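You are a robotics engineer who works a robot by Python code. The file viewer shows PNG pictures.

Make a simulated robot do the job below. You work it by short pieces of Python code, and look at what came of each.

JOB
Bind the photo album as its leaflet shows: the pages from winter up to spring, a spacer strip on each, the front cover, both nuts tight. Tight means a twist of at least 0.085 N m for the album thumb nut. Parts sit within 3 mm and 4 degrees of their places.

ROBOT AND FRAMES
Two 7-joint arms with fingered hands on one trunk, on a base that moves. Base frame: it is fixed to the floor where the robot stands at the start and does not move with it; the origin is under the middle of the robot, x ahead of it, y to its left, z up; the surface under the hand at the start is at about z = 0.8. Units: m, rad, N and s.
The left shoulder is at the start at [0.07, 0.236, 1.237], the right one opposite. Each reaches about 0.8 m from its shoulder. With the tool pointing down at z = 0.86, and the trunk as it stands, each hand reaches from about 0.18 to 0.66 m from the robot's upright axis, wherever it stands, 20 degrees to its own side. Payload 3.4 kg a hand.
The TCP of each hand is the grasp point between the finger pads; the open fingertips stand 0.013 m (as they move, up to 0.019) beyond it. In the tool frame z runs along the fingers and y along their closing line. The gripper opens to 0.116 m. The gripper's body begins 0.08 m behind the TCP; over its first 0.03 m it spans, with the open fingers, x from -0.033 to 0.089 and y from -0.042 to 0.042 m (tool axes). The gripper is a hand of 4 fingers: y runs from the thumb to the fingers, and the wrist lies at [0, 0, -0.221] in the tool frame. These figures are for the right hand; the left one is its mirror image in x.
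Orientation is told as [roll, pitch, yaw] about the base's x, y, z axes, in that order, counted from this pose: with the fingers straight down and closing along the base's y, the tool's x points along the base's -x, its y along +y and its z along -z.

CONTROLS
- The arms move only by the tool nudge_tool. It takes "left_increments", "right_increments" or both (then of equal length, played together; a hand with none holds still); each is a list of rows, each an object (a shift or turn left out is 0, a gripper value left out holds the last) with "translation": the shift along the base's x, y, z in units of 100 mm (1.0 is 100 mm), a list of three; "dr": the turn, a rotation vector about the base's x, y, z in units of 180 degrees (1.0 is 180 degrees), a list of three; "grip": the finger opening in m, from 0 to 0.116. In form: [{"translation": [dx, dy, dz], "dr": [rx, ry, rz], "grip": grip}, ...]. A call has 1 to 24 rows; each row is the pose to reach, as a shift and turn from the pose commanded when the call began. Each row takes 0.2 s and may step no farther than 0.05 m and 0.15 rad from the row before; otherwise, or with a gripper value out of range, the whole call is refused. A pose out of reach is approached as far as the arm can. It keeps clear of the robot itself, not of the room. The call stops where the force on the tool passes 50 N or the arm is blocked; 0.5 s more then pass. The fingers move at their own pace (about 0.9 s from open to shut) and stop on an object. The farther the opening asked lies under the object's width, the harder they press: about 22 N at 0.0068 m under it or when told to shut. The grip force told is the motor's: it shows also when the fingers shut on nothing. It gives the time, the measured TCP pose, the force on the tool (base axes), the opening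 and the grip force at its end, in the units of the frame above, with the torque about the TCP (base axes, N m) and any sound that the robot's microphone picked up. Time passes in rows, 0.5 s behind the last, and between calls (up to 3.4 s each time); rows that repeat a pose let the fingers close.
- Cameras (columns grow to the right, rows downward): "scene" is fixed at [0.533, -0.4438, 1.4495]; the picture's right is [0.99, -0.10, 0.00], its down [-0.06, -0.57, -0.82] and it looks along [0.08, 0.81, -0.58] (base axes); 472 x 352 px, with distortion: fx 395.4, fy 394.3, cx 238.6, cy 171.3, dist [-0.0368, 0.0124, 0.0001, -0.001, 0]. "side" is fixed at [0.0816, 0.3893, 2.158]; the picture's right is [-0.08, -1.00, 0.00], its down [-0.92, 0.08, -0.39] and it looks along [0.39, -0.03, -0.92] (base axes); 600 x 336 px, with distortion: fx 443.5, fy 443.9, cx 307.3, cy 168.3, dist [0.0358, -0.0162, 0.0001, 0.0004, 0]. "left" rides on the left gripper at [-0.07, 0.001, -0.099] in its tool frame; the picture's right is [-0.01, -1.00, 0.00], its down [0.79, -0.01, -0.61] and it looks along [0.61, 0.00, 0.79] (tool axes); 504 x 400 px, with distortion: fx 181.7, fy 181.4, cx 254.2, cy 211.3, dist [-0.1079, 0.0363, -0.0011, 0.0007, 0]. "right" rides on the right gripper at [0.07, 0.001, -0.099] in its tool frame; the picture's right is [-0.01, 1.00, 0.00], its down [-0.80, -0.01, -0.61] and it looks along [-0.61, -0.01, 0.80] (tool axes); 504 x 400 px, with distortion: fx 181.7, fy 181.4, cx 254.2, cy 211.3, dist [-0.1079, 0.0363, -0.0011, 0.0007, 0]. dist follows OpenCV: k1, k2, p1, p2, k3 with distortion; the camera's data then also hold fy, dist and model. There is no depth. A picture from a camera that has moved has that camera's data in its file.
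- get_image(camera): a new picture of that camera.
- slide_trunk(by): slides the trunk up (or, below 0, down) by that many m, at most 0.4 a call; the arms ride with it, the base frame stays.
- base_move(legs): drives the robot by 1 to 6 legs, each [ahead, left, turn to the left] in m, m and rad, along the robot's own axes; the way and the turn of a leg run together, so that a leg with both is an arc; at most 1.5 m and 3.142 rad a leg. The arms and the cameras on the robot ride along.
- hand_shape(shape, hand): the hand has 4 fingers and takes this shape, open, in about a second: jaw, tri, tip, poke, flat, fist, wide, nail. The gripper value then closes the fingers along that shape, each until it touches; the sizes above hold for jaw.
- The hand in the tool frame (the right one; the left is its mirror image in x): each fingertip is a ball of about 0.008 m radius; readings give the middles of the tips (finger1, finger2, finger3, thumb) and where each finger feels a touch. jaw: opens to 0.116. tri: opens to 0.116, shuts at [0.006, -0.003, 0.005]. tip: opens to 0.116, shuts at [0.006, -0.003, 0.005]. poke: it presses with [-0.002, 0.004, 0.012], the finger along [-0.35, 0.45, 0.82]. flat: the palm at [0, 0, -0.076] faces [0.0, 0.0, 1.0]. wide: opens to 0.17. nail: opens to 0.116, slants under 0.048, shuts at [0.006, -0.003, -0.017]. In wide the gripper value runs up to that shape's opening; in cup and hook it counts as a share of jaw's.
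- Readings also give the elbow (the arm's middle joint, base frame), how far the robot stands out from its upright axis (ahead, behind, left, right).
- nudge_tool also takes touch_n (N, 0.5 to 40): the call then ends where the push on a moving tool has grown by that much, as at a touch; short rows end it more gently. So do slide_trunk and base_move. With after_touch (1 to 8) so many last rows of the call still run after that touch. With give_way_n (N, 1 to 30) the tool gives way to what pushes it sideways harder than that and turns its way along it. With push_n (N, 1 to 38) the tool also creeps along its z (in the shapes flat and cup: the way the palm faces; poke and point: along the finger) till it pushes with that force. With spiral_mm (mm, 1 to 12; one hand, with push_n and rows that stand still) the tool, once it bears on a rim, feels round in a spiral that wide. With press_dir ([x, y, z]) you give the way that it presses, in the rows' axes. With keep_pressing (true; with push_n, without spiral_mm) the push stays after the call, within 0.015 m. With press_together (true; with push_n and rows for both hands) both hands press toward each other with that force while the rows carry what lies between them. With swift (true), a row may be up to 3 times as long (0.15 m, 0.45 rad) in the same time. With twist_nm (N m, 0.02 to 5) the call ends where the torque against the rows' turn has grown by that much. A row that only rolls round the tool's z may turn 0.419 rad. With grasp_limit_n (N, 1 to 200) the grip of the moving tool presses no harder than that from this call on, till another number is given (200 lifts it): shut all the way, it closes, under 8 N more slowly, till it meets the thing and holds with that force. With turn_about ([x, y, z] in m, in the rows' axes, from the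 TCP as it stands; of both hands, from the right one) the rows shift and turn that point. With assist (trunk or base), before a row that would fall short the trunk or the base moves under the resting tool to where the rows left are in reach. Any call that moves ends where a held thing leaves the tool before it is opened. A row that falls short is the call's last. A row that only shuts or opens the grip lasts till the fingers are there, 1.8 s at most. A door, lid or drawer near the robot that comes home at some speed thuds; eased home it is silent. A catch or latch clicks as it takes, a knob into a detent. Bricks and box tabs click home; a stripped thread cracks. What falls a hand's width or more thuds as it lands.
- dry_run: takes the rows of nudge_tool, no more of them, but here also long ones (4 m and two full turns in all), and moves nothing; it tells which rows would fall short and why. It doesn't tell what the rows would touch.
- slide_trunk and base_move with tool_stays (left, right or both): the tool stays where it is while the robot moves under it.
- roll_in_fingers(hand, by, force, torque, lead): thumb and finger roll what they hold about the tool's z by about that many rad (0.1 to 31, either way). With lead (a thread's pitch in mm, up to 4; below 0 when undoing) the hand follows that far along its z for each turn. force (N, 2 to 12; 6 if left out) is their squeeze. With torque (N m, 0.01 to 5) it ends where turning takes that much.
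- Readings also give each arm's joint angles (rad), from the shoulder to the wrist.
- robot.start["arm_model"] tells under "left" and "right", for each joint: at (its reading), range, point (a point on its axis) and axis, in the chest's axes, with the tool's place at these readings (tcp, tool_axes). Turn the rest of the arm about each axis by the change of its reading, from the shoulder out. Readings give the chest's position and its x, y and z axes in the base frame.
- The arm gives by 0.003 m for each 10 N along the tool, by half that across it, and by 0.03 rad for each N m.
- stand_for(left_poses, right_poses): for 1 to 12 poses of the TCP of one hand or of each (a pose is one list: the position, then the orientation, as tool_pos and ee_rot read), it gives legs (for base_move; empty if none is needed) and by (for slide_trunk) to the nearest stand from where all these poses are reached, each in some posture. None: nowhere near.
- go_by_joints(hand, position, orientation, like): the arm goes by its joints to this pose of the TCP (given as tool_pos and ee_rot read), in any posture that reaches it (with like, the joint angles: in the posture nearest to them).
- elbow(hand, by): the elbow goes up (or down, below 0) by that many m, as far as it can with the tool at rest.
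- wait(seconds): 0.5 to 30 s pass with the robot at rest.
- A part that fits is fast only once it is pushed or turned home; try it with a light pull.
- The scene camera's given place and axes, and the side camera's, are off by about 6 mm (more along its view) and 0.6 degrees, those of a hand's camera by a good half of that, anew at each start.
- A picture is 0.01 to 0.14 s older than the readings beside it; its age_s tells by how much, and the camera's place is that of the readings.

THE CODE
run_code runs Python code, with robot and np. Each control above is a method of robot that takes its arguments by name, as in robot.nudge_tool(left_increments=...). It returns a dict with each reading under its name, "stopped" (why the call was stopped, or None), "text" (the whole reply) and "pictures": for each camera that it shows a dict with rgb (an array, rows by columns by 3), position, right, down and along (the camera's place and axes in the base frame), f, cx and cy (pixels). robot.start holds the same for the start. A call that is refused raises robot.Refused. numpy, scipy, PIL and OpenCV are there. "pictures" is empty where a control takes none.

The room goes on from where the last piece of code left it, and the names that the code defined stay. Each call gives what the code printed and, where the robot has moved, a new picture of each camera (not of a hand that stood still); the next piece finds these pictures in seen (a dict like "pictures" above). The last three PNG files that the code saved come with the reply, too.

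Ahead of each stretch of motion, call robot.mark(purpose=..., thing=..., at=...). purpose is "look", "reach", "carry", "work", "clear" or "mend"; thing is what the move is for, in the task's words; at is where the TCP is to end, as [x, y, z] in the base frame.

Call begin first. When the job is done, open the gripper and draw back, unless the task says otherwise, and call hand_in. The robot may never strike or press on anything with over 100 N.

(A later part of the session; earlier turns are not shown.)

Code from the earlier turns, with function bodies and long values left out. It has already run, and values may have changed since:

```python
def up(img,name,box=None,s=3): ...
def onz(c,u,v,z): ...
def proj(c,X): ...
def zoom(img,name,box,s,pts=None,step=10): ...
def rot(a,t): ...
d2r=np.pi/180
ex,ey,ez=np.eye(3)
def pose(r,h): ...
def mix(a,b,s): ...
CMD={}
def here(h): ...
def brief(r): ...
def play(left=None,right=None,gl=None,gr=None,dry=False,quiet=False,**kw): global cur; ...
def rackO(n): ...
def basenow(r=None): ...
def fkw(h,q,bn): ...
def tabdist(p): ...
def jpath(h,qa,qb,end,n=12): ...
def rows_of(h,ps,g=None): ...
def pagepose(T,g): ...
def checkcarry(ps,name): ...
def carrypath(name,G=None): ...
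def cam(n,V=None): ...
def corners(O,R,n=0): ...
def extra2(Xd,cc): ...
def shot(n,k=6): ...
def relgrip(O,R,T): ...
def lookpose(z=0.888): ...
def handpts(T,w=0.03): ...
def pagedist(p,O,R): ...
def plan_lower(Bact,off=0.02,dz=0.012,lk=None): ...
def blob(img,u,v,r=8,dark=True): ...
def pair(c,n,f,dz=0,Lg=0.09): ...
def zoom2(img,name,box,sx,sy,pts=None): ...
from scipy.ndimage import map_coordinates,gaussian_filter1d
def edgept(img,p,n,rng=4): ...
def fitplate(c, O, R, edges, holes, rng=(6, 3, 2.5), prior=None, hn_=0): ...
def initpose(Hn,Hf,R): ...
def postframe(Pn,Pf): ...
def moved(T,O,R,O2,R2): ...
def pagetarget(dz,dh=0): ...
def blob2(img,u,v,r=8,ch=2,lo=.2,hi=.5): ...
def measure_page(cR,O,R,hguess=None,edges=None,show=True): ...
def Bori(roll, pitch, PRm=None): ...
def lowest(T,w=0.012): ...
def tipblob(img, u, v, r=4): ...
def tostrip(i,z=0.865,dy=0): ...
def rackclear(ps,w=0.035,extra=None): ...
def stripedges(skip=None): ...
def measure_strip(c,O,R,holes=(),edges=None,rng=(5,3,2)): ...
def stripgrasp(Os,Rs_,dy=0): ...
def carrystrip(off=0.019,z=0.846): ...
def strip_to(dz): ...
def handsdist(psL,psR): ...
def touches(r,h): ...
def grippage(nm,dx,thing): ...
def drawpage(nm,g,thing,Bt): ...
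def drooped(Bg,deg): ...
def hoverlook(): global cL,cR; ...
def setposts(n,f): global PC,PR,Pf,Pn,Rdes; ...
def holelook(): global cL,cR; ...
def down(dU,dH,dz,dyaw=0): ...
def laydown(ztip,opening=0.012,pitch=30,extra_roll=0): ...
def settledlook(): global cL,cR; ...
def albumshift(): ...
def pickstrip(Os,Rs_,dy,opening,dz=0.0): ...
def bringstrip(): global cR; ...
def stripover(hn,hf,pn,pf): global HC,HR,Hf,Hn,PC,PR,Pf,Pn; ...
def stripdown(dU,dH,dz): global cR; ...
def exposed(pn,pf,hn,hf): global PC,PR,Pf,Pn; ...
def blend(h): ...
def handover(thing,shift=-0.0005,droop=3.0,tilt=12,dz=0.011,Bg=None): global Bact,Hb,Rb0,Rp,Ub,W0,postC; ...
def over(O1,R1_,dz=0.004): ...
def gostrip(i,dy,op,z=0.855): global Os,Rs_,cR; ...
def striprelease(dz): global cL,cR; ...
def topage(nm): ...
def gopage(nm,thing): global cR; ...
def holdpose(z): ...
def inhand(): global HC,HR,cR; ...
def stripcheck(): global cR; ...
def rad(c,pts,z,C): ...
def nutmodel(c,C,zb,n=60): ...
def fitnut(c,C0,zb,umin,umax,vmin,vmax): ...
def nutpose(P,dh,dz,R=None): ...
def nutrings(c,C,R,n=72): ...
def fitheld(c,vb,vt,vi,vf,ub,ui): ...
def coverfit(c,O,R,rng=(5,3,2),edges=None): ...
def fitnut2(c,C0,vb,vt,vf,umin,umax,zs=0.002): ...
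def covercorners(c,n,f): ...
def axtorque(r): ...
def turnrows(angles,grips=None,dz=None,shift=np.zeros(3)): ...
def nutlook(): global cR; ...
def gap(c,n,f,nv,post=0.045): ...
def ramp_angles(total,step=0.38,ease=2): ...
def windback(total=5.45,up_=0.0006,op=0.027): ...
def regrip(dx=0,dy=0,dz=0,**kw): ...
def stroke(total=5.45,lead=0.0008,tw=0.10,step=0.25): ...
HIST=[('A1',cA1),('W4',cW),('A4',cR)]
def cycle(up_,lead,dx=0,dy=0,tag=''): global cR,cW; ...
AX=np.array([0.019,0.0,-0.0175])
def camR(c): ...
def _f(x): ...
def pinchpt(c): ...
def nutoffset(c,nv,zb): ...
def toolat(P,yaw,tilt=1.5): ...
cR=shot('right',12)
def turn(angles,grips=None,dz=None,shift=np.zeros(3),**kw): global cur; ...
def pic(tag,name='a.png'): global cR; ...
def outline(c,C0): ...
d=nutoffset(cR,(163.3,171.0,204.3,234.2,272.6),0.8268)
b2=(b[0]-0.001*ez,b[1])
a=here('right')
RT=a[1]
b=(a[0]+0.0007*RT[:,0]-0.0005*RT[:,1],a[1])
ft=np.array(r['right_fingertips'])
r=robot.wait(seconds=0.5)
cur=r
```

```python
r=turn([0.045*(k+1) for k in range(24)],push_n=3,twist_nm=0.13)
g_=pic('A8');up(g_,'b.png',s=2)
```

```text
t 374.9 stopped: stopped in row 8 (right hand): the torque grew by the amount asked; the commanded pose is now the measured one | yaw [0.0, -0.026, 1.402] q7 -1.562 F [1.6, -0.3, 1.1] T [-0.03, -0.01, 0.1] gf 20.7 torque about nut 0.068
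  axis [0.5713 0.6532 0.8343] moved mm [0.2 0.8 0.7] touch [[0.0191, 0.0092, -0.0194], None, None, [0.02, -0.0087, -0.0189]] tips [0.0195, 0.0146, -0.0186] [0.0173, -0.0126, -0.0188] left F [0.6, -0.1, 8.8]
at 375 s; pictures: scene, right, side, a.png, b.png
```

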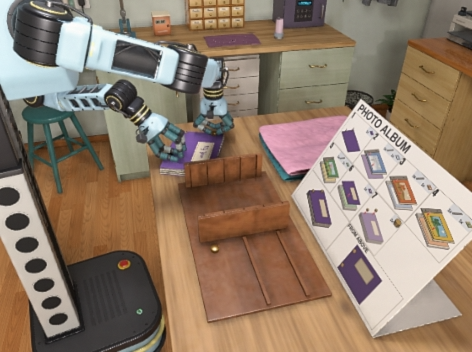

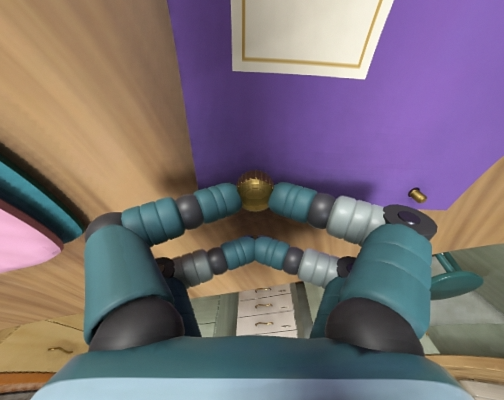

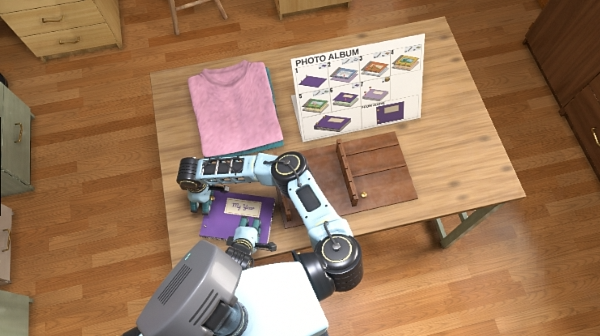

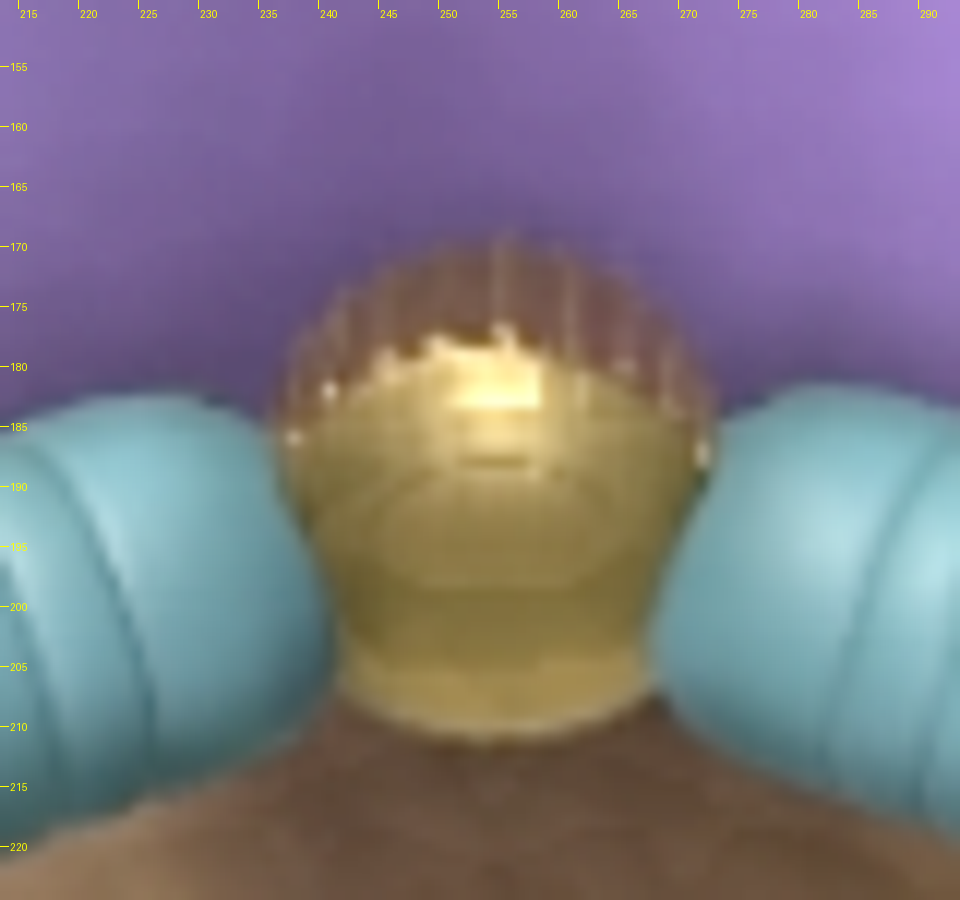

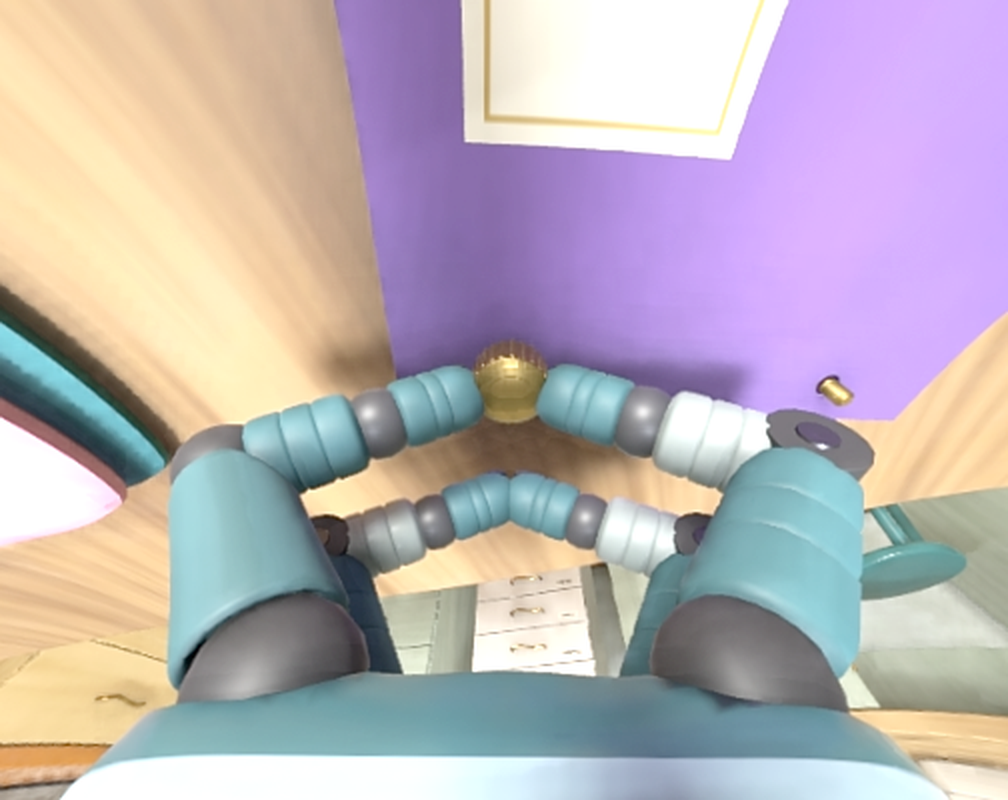

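```python
def readtorque(n=3):
    global cur
    out=[]
    for _ in range(n):
        r=robot.wait(seconds=0.5);cur=r;pT,RT=pose(r,'right');F=np.array(r['right_mean force']);T=np.array(r['right_wrist_torque'])
        out.append((T-np.cross(RT@AX,F))[2]);print('  T',T,'Fmean',F,'about nut',round(out[-1],3),'gf',r['right_gripper_force'])
    return float(np.mean(out))
t0=readtorque(3);print('standing twist',round(t0,3))
r=turn([0.04*(k+1) for k in range(14)],push_n=3,twist_nm=round(max(0.05,0.16-max(t0,0)),3))
t1=readtorque(2);print('standing twist',round(t1,3))
g_=pic('A9')
```

```text
T [-0.08  0.03  0.12] Fmean [1.44 0.14 1.14] about nut 0.093 gf 19.7
  T [-0.04 -0.01  0.11] Fmean [ 1.7  -0.41  1.72] about nut 0.076 gf 20.7
  T [-0.03  0.02  0.12] Fmean [ 1.78 -0.43  1.31] about nut 0.084 gf 19.9
standing twist 0.084
t 379.9 stopped: None | yaw [0.002, -0.026, 0.836] q7 -1.031 F [3.7, 5.1, 0.1] T [-0.11, 0.05, -0.01] gf 20.4 torque about nut 0.003
  axis [0.5721 0.6546 0.8306] moved mm [ 0.9  1.4 -3.6] touch [[0.0217, 0.0018, -0.0223], None, None, None] tips [0.0187, 0.0067, -0.0207] [0.0179, -0.0076, -0.0219] left F [-1.2, -2.2, 7.3]
  T [-0.09  0.13  0.  ] Fmean [ 4.53  5.48 -0.09] about nut 0.006 gf 20.5
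  T [-0.11  0.12  0.02] Fmean [ 4.47  5.24 -0.27] about nut 0.024 gf 19.7
standing twist 0.015
at 381 s; pictures: scene, right, side, a.png
```

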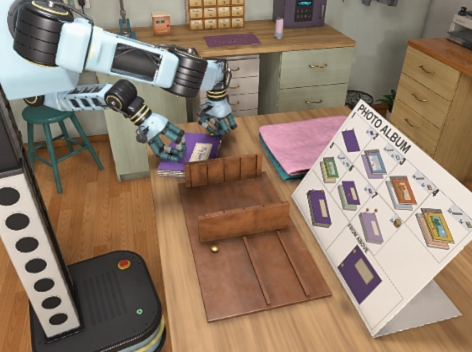

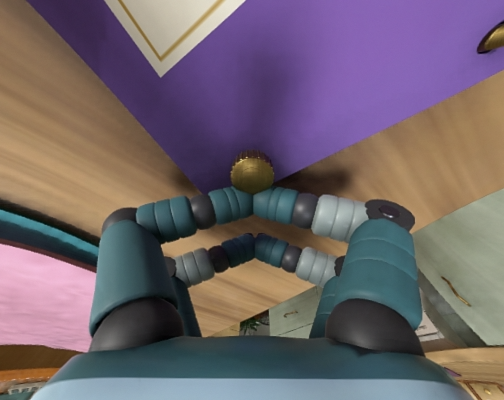

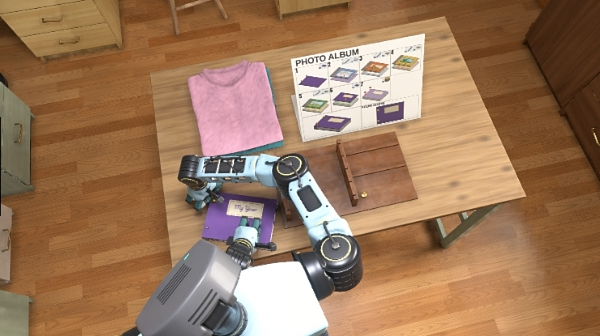

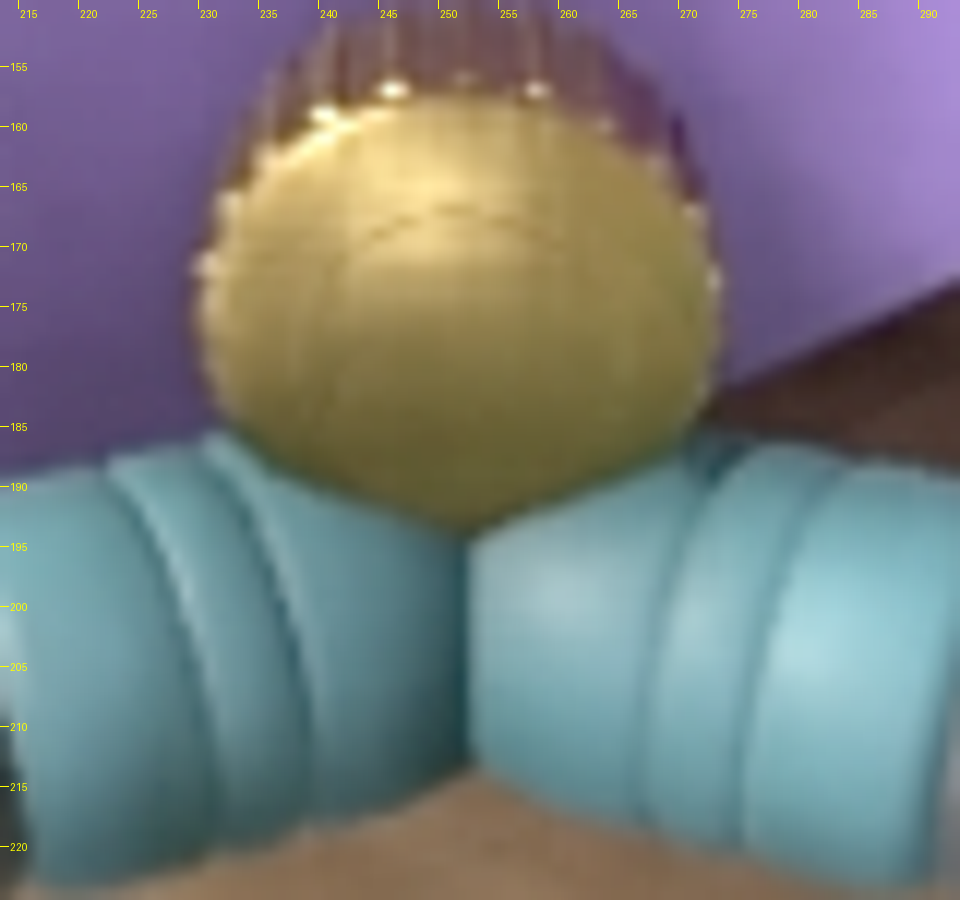

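```python
cSlip=cR
CMD.pop('right',None);a=here('right');RT=a[1]
b=(a[0]-0.003*RT[:,0],a[1]);c_=(b[0]+0.025*ez,a[1])
robot.mark(purpose="clear",thing="thumb nut",at=c_[0].tolist())
r=play(right=[b,mix(b,c_,0.2),mix(b,c_,0.6),c_],gr=[None,None,0.03,0.03])
cR=shot('right',12);HIST.append(('O9',cR));up(cR['rgb'],'a.png',s=2.2)
cD=shot('side',12);zoom(cD['rgb'],'b.png',(180,175,290,255),9)
cL=shot('left',8);zoom(cL['rgb'],'c.png',(170,100,380,325),4)
```

```text
err right [ 0.5 -0.7  0.9] [ 0.0043 -0.0012  0.0031]
t 382.7 stopped: None
  left [0.4658, 0.5255, 0.845] [0.701, -0.001, -1.776] F [-1.0, 0.8, 8.2] T [0.03, 0.06, 0.06] w 0.0059 gf 0.0 q [-0.234, -0.03, -0.923, 1.918, 2.714, 1.124, -2.808]
  right [0.5874, 0.6705, 0.84] [0.004, -0.03, 0.839] F [0.3, -0.1, 0.7] T [-0.01, -0.02, 0.0] w 0.0302 gf 0.2 q [1.203, 0.162, -1.628, 1.162, 1.262, -1.299, -1.009]
  | left_still pressing with: 8
  | left_touch: [-, -, [0.0188, -0.0134, 0.0117], [-0.0193, -0.0156, 0.0114]]
  | right joints allow a turn about the tool's z of: [4.538, -1.92]
at 383 s; pictures: scene, right, side, a.png, b.png, c.png
```

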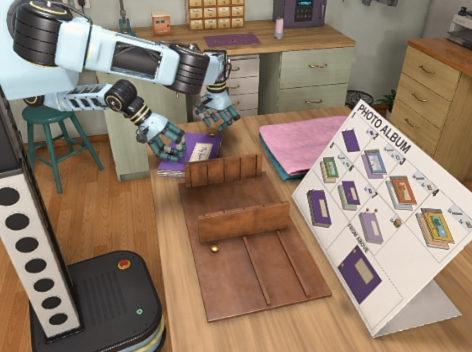

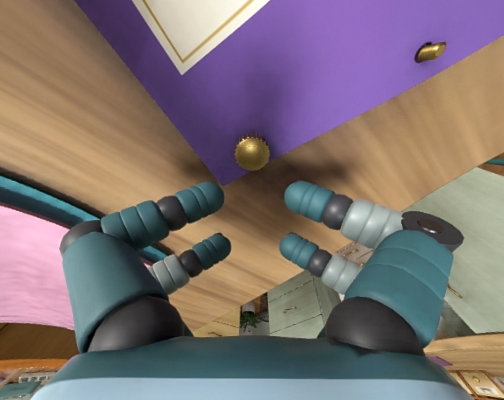

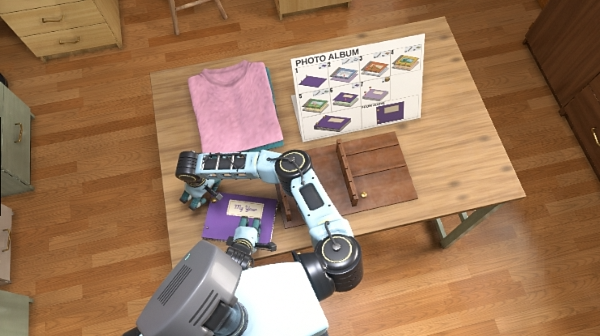

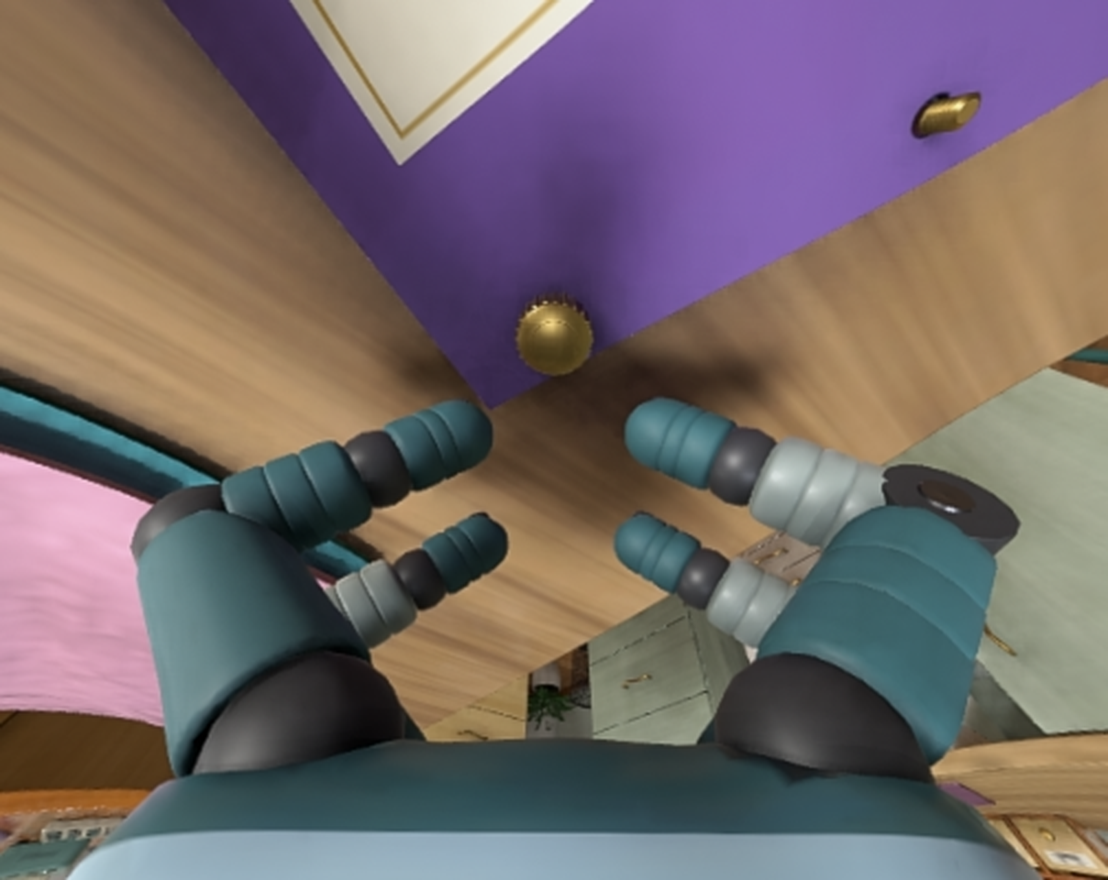

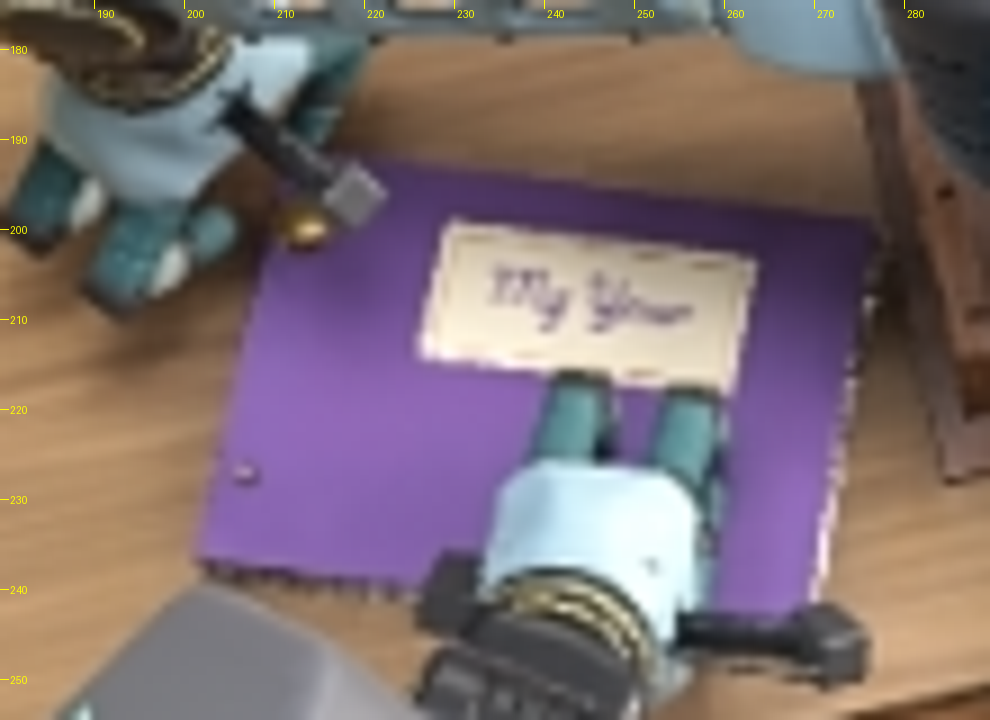

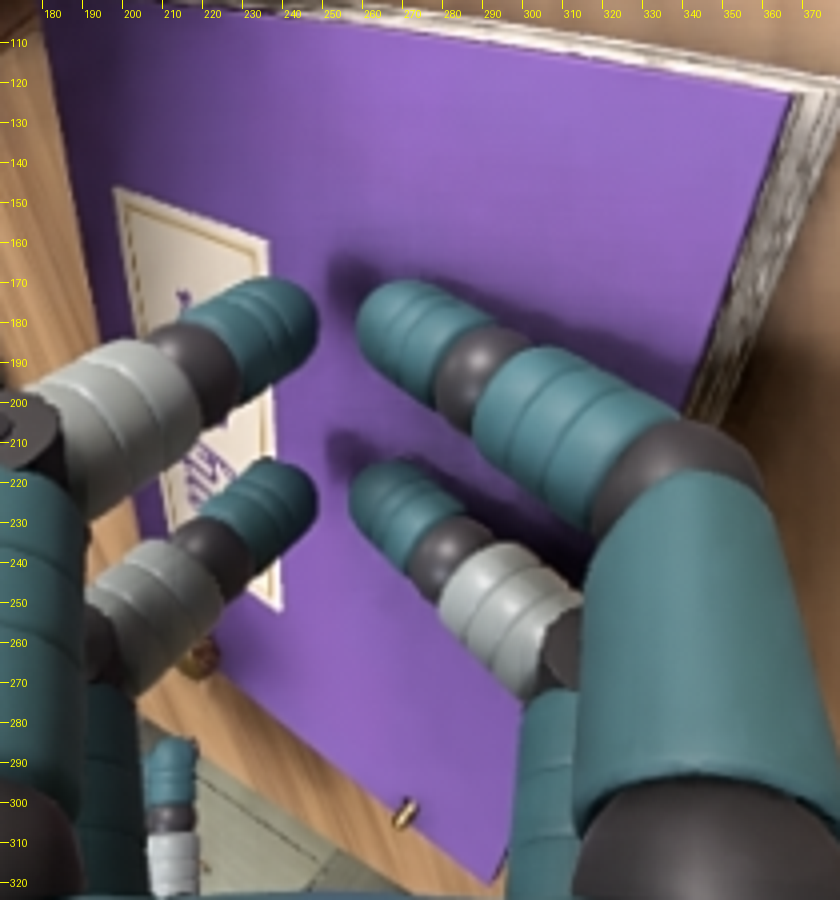

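```python
H=dict(HIST);H['slip']=cSlip
def heading(c,pts,z=0.8268,off=0):
    P=np.array([onz(c,u,v,z)[:2] for u,v in pts]);d=P[-1]-P[0];return np.degrees(np.arctan2(d[1],d[0]))+off
def labelhead(c,a,b):
    # refine an edge between two rough pixel points
    a,b=np.array(a,float),np.array(b,float);t=(b-a)/np.linalg.norm(b-a);n=np.array([-t[1],t[0]]);E=[]
    for s in np.linspace(0.1,0.9,15):
        e,g=edgept(c['rgb'],a+(b-a)*s,n,4)
        if e is not None: E.append(onz(c,*e,0.8268)[:2])
    E=np.array(E);m=E.mean(0);d=np.linalg.svd(E-m)[2][0]
    if d[0]<0: d=-d
    return np.degrees(np.arctan2(d[1],d[0])),np.abs((E-m)@np.array([-d[1],d[0]])).max()
def knurl(c,cen_uv):
    # phase of the 24 ridges on the visible side wall
    C=outline(c,onz(c,*cen_uv,0.8353)-0.0085*ez);th0=np.arctan2(*(c['position']-C)[[1,0]])
    th=th0+np.radians(np.arange(-37.5,37.5,0.25));prof=0
    for h in (0.003,0.0045,0.006,0.0075):
        p=proj(c,C+np.c_[0.0094*np.cos(th),0.0094*np.sin(th),np.full(len(th),h)])
        prof=prof+map_coordinates(c['rgb'].astype(float).mean(2),[p[:,1],p[:,0]],order=1)
    prof=prof-gaussian_filter1d(prof,40);z=(prof*np.exp(1j*24*th)).mean();return np.degrees(np.angle(z))/24,abs(z)
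for tag,e,cen in (('O7',((271,67),(373,114)),(253.4,187.7)),('T8',((272,73),(377,121)),(253.2,194.3)),('G8b',((273,76),(378,124)),(254,196.5)),('A8',((232,70),(366,79)),(254.6,194.3)),('slip',((161,77),(245,0)),(251.3,175)),('O9',((182,75),(269,0)),(252,154))):
    hd,er=labelhead(H[tag],*e);ph,am=knurl(H[tag],cen);print(tag,'album',round(hd,2),round(er,4),'ridge',round(ph,2),round(am,2),'rel',round((ph-hd)%15,2))
zoom(cR['rgb'],'a.png',(405,30,455,75),18,step=5);zoom(cR['rgb'],'b.png',(212,128,282,195),14,step=5)
```

```text
O7 album -12.01 0.0 ridge -6.85 12.84 rel 5.17
T8 album -12.21 0.0 ridge -6.83 14.09 rel 5.38
G8b album -12.23 0.0001 ridge -6.53 15.42 rel 5.7
A8 album -12.37 0.0001 ridge 2.87 14.09 rel 0.24
slip album -12.32 0.0 ridge 3.25 10.13 rel 0.57
O9 album -12.24 0.0 ridge 3.23 22.37 rel 0.47
at 383 s; pictures: a.png, b.png
```

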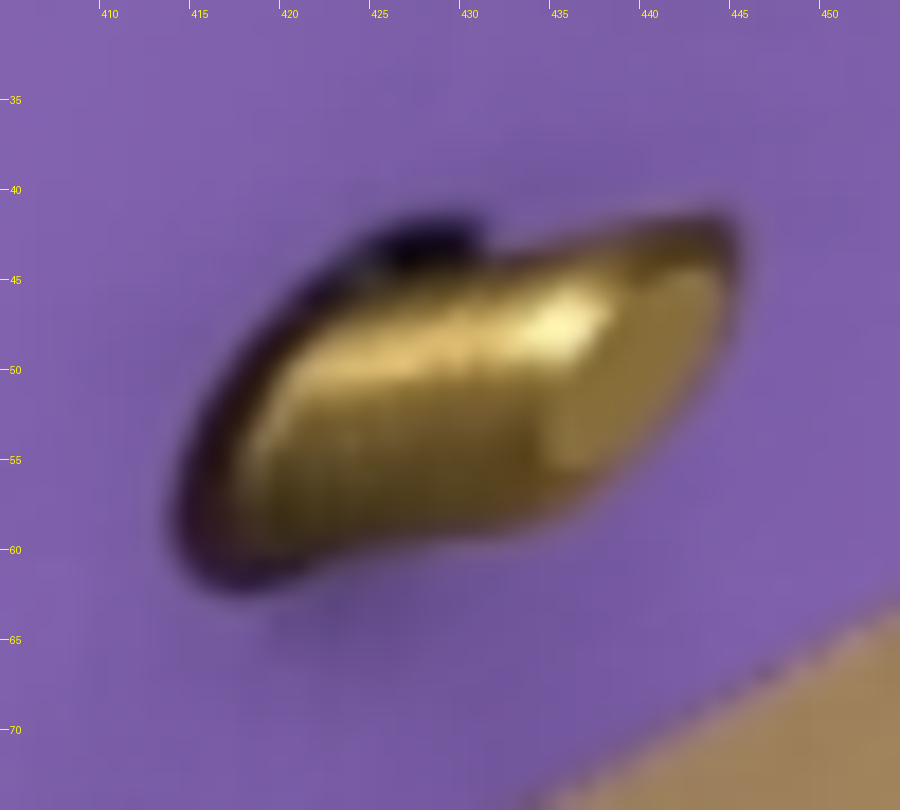

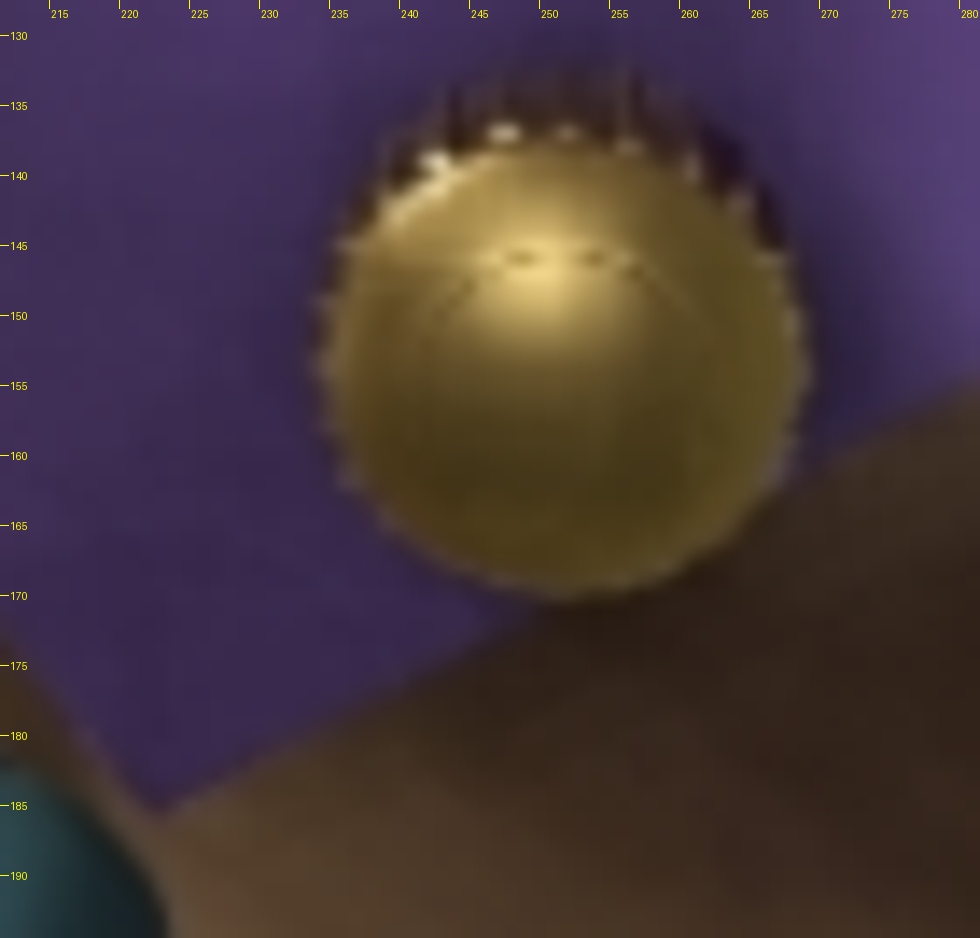

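```python
C=fitnut2(cR,onz(cR,251.7,153.5,0.8353)-0.0085*ez,132.0,136.8,170.5,233.8,269.6,zs=0.001)[0]
Pn=onz(cR,439.7,50,0.8333);print(C.round(4),Pn.round(4),np.linalg.norm((C-Pn)[:2]).round(4))
PR=rot(ez,-12.25*d2r);PC=np.r_[C[:2],0.8333]-0.045*PR[:,0];albumshift()
d=C-pinchpt(cR);print((d*1000).round(1))
a=here('right');P0=a[0]+a[1]@AX;P1=P0+np.r_[d[:2],d[2]+0.0097+0.002]
y0=cur['right_ee_rot'][2]
ps=[toolat(P0+(P1-P0)*np.array([s,s,sz]),y0+(1.5-y0)*sy) for s,sz,sy in ((0.2,0.03,0.12),(0.55,0.15,0.33),(0.85,0.35,0.55),(1,0.6,0.77),(1,0.85,0.93),(1,1,1),(1,1,1))]
robot.mark(purpose="mend",thing="thumb nut",at=ps[-1][0].tolist())
r=play(right=ps)
g_=pic('W10')
```

```text
[0.5664 0.645  0.827 ] [0.4773 0.6652 0.8333] 0.0914
album centre shift mm [-22.  -25.7] turn -4.1
[ -7.9 -10.7 -30.4]
  err right [ 0.4 -0.3  1.2] [ 0.0068 -0.0005  0.008 ]
t 384.6 stopped: None
  left [0.4662, 0.5255, 0.8452] [0.703, -0.001, -1.778] F [-1.4, 0.2, 8.8] T [0.11, 0.03, 0.11] w 0.0057 gf 0.0 q [-0.232, -0.028, -0.922, 1.913, 2.716, 1.117, -2.808]
  right [0.5678, 0.6652, 0.8216] [0.0, -0.033, 1.508] F [0.0, -0.6, 0.3] T [0.03, 0.0, 0.02] w 0.0302 gf 0.0 q [1.197, 0.175, -1.702, 1.204, 1.286, -1.23, -1.632]
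  | left_still pressing with: 8
  | left_touch: [-, -, [0.0193, -0.0152, 0.01], [-0.0182, -0.0154, 0.0105]]
  | right joints allow a turn about the tool's z of: [5.061, -1.396]
at 385 s; pictures: scene, right, side, a.png
```

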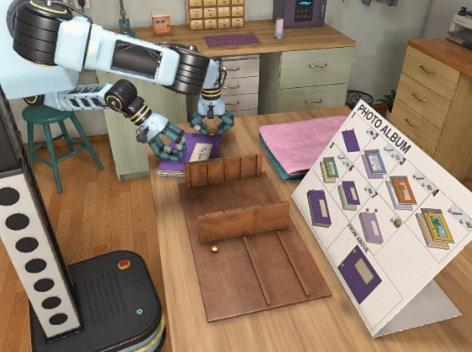

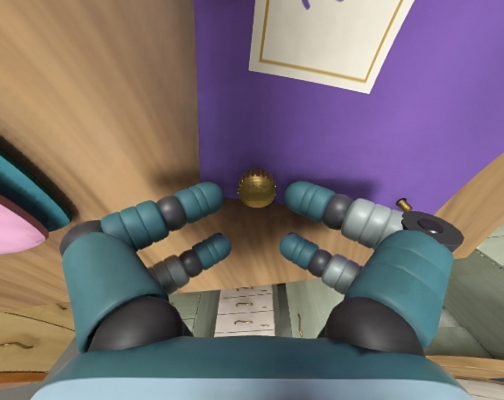

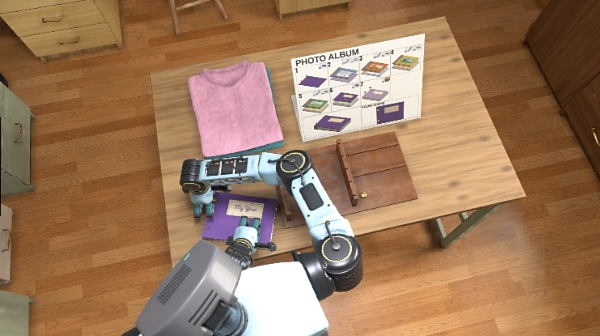

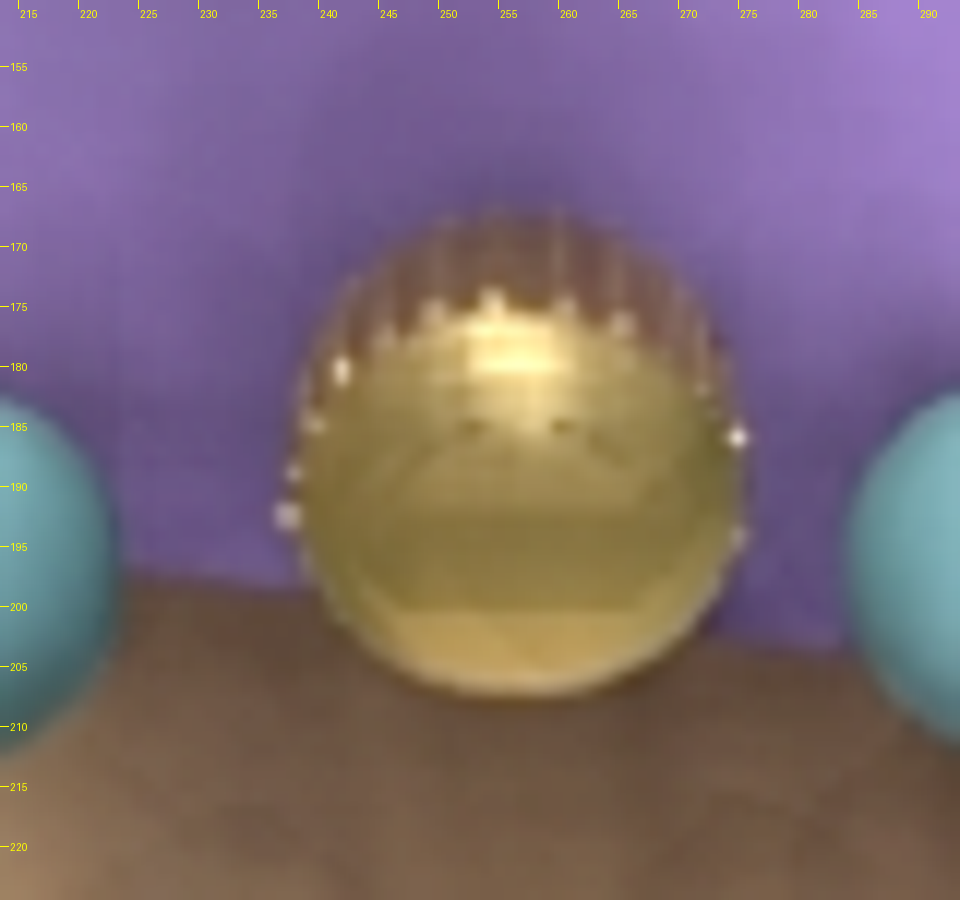

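```python
d=nutoffset(cR,(166.8,174.5,207.8,237.2,275.8),0.8278)
a=here('right');b=(a[0]+np.r_[d[:2],-0.0015]+0.0003*a[1][:,0],a[1])
r=play(right=[b,b],quiet=True)
r=play(right=[b]*5,push_n=2.5,quiet=True);print(r['right_ft_force'],r.get('right_touch'),r['right_fingertips'])
g_=pic('T10')
```

```text
nut [0.5654 0.6474 0.8277] minus pinch mm [-1.2 -2.2 -9.3] [-0.13  0.26 -0.12 -0.3   0.3  -0.11]
[-0.3, 1.0, 3.3] [[0.0233, 0.0208, -0.0088], None, None, [0.0223, -0.0215, -0.0091]] [[0.0195, 0.0219, -0.0177], [-0.019, 0.0233, -0.0169], [-0.0184, -0.023, -0.0171], [0.0182, -0.023, -0.0174]]
at 387 s; pictures: scene, side, a.png
```

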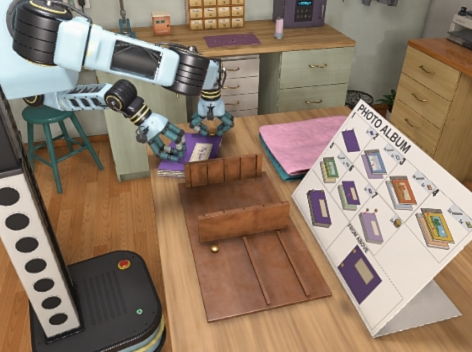

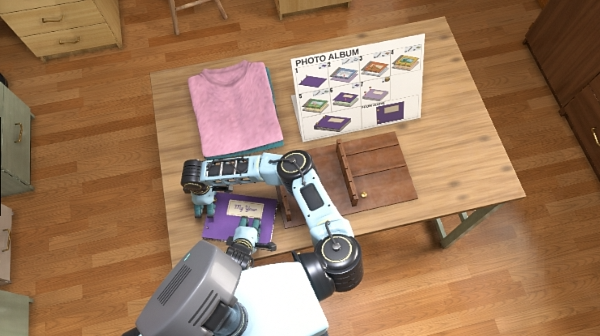

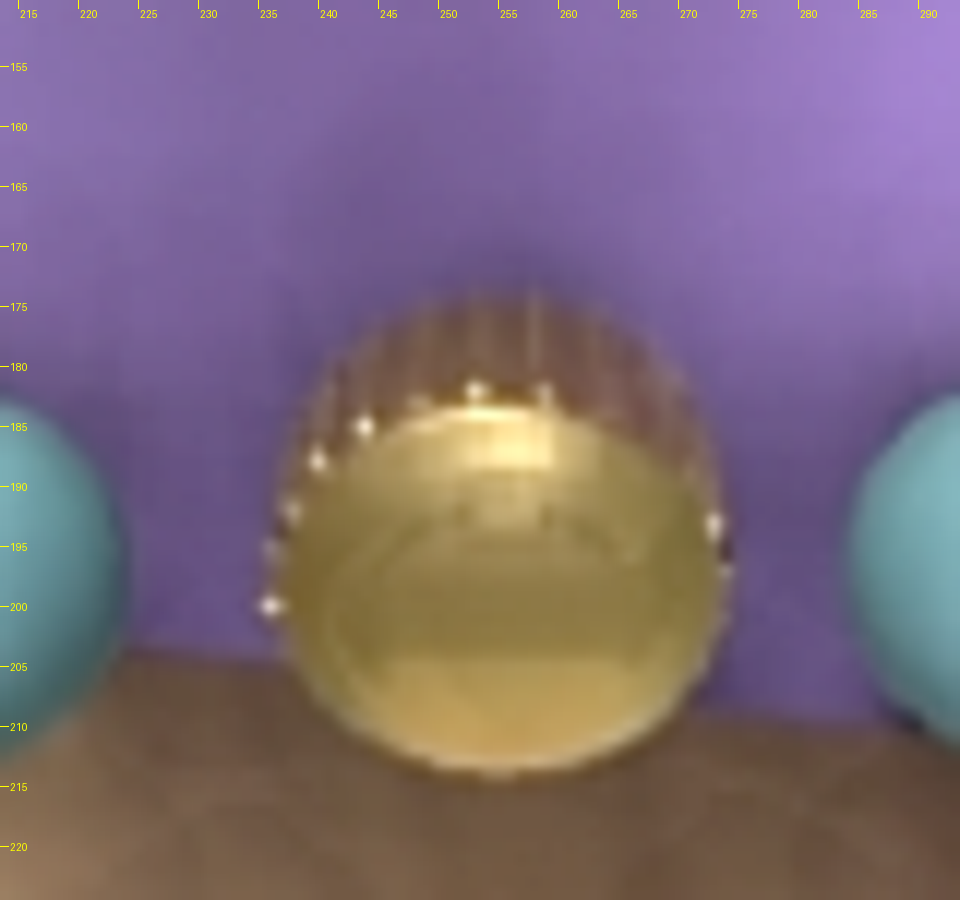

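```python
CMD.pop('right',None);a=here('right');RT=a[1];b=(a[0]-0.0004*RT[:,0]+0.0003*RT[:,1],a[1])
r=play(right=[b]*5,gr=[None]+[0.008]*4,grasp_limit_n=200,quiet=True)
print('grip',r['right_gripper_force'],r['right_width'],r.get('right_touch'),r['right_ft_force'],r.get('right_mean force'),r['right_wrist_torque'],r['right_fingertips'])
g_=pic('G10');print(knurl(cR,(254.5,197)),labelhead(cR,(250,74),(372,98)))
```

```text
grip 14.8 0.0124 [[0.0181, 0.0088, -0.0181], None, None, [0.0178, -0.0099, -0.0188]] [0.9, -1.2, 1.2] [-0.53, -0.63, 0.8] [-0.01, -0.01, -0.01] [[0.0195, 0.0145, -0.0194], [-0.0191, 0.0067, -0.0232], [-0.0196, -0.0064, -0.0234], [0.0181, -0.0137, -0.0187]]
(np.float64(1.3088442210128122), np.float64(12.480418430953385)) (np.float64(-13.363391826884476), np.float64(0.0018226910564152839))
at 388 s; pictures: scene, right, side, a.png
```

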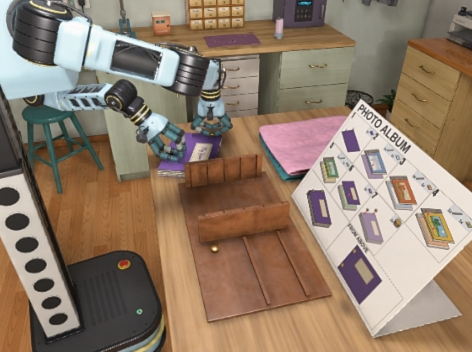

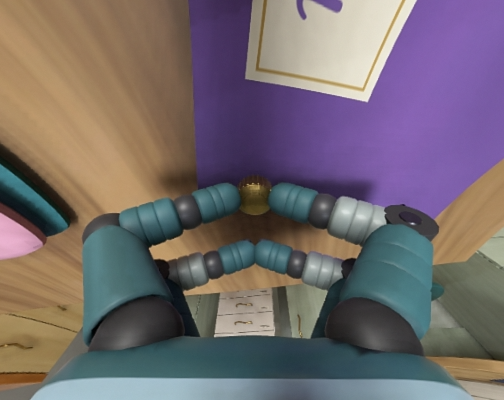

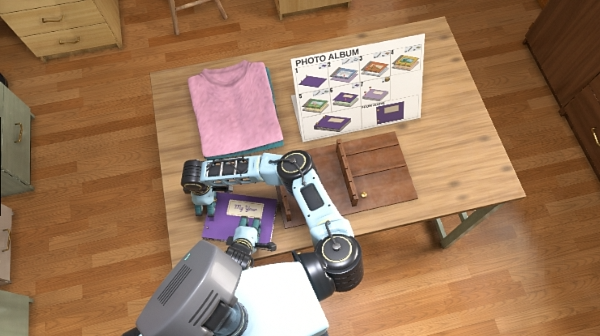

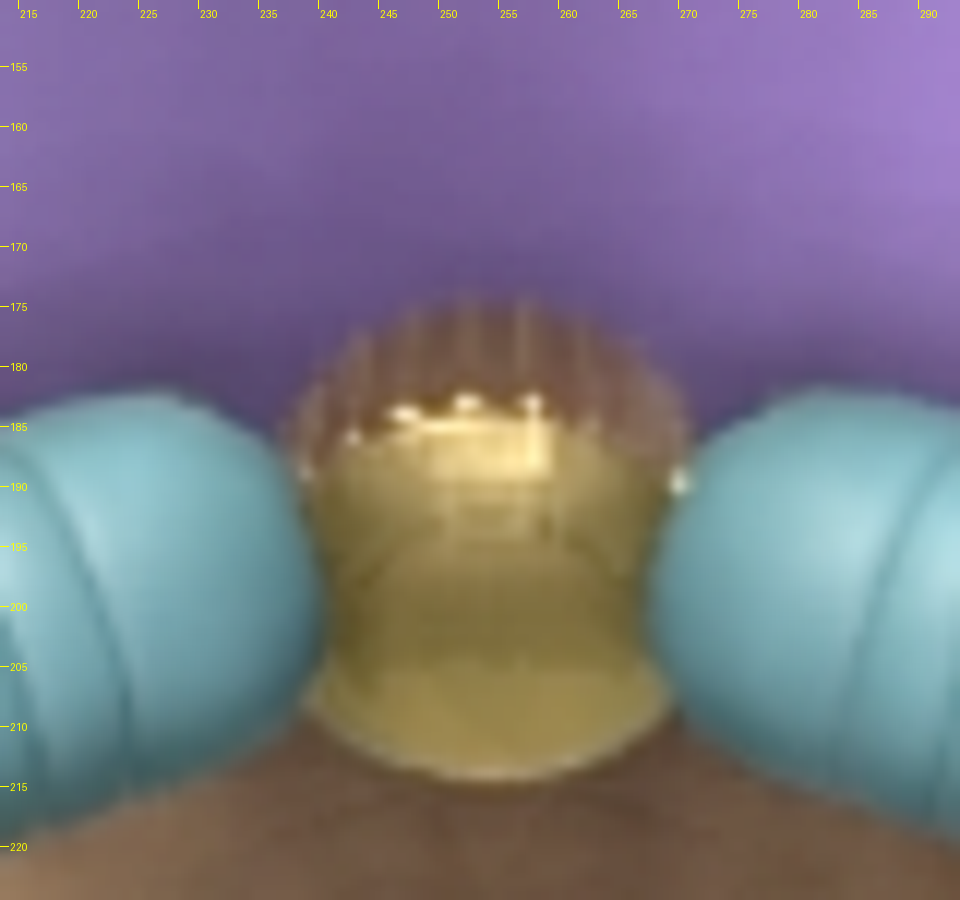

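```python
a=here('right')
r=play(right=[a]*3,gr=[0.003]*3,quiet=True)
print('grip',r['right_gripper_force'],r['right_width'],r.get('right_touch'),r['right_ft_force'],r.get('right_mean force'),r['right_wrist_torque'],r['right_fingertips'])
g_=pic('G10b');print(knurl(cR,(254.5,198)),labelhead(cR,(246,78),(368,101)))
```

```text
grip 22.2 0.0115 [[0.0181, 0.0091, -0.0194], None, None, [0.0185, -0.0098, -0.0194]] [0.6, -1.1, 2.0] [-0.02, -1.2, 1.61] [-0.01, 0.01, 0.03] [[0.0195, 0.0145, -0.0194], [-0.0186, 0.0048, -0.0232], [-0.0191, -0.0048, -0.0227], [0.0192, -0.0138, -0.0194]]
(np.float64(1.8667766141240747), np.float64(9.521214739626267)) (np.float64(-12.075723320008589), np.float64(5.209840604524369e-05))
at 390 s; pictures: scene, side, a.png
```

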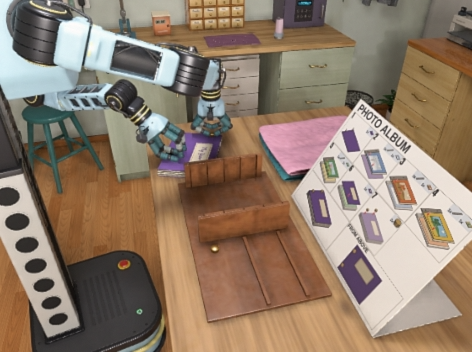

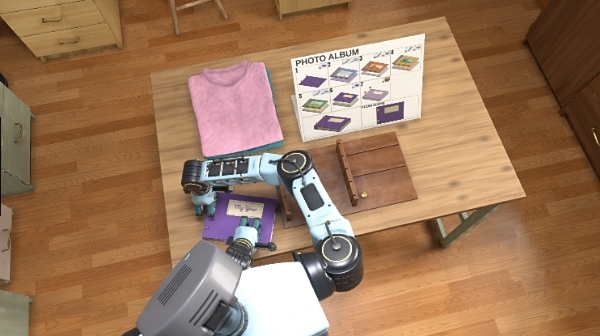

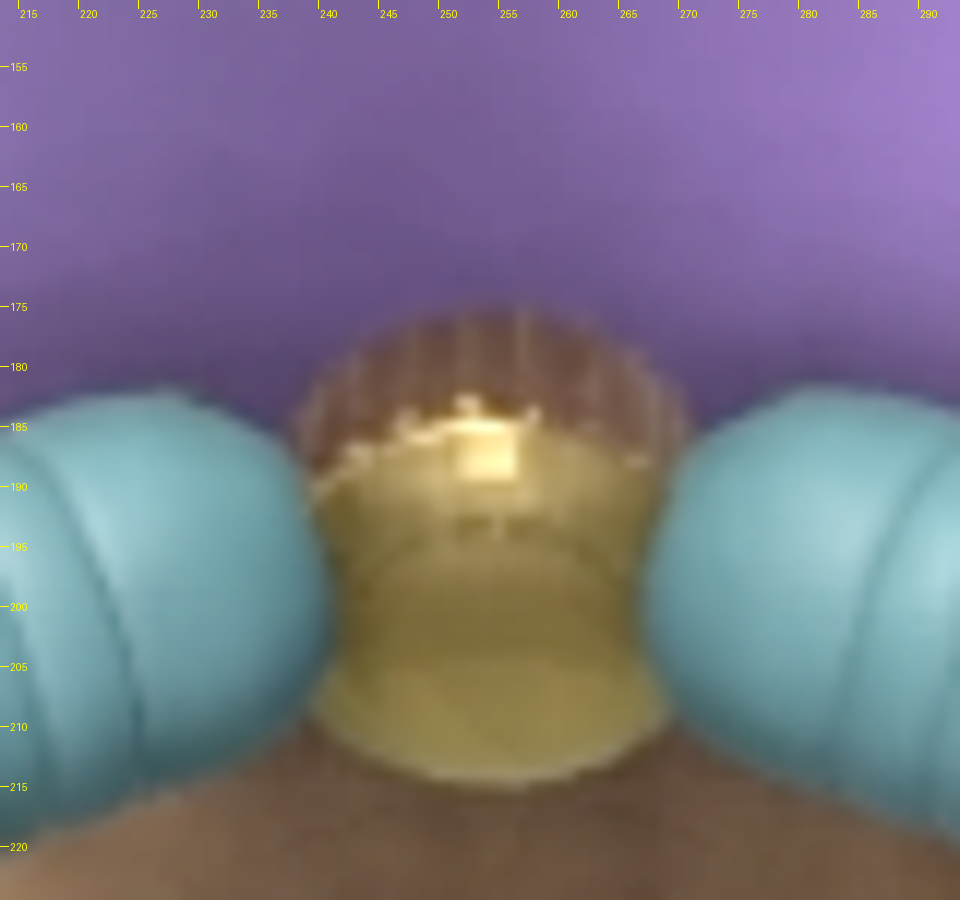

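```python
def labelauto(c):
    # the label's edge nearest the hole line, from the album's pose
    a_,b_=proj(c,[LAB0+PCz(),LAB1+PCz()]);return labelhead(c,a_,b_)
PCz=lambda:np.r_[PC[:2],0.8268]
LAB0=onz(cR,246,78,0.8268)-PCz();LAB1=onz(cR,368,101,0.8268)-PCz()
def phase(c,cen=(254.5,197)):
    hd,er=labelauto(c);ph,am=knurl(c,cen);print('album',round(hd,2),round(er,4),'ridge',round(ph,2),round(am,1),'rel',round((ph-hd)%15,2))
phase(H['O9'] if False else cR)
robot.mark(purpose="work",thing="thumb nut",at=cur['right_tool_pos'])
r=turn([0.03,0.06,0.09,0.12,0.14],twist_nm=0.16)
t1=readtorque(2);print('standing twist',round(t1,3))
g_=pic('A10');phase(cR)
```

```text
album -12.08 0.0001 ridge 2.62 8.2 rel 14.69
t 391.2 stopped: None | yaw [0.003, -0.034, 1.369] q7 -1.496 F [-1.3, -1.3, 1.3] T [0.06, -0.03, 0.06] gf 22.0 torque about nut 0.08
  axis [0.5644 0.6435 0.8361] moved mm [-1.   0.8  0.8] touch [[0.0186, 0.0087, -0.0183], None, None, [0.0178, -0.009, -0.0189]] tips [0.0195, 0.0145, -0.0194] [0.0192, -0.0138, -0.0194] left F [-1.1, 0.2, 7.9]
  T [0.03 0.02 0.07] Fmean [-0.77 -2.66  1.63] about nut 0.074 gf 22.3
  T [0.04 0.   0.07] Fmean [-0.94 -2.37  1.29] about nut 0.079 gf 21.4
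standing twist 0.077
album -12.04 0.0 ridge 1.94 9.9 rel 13.98
at 392 s; pictures: scene, right, side, a.png
```

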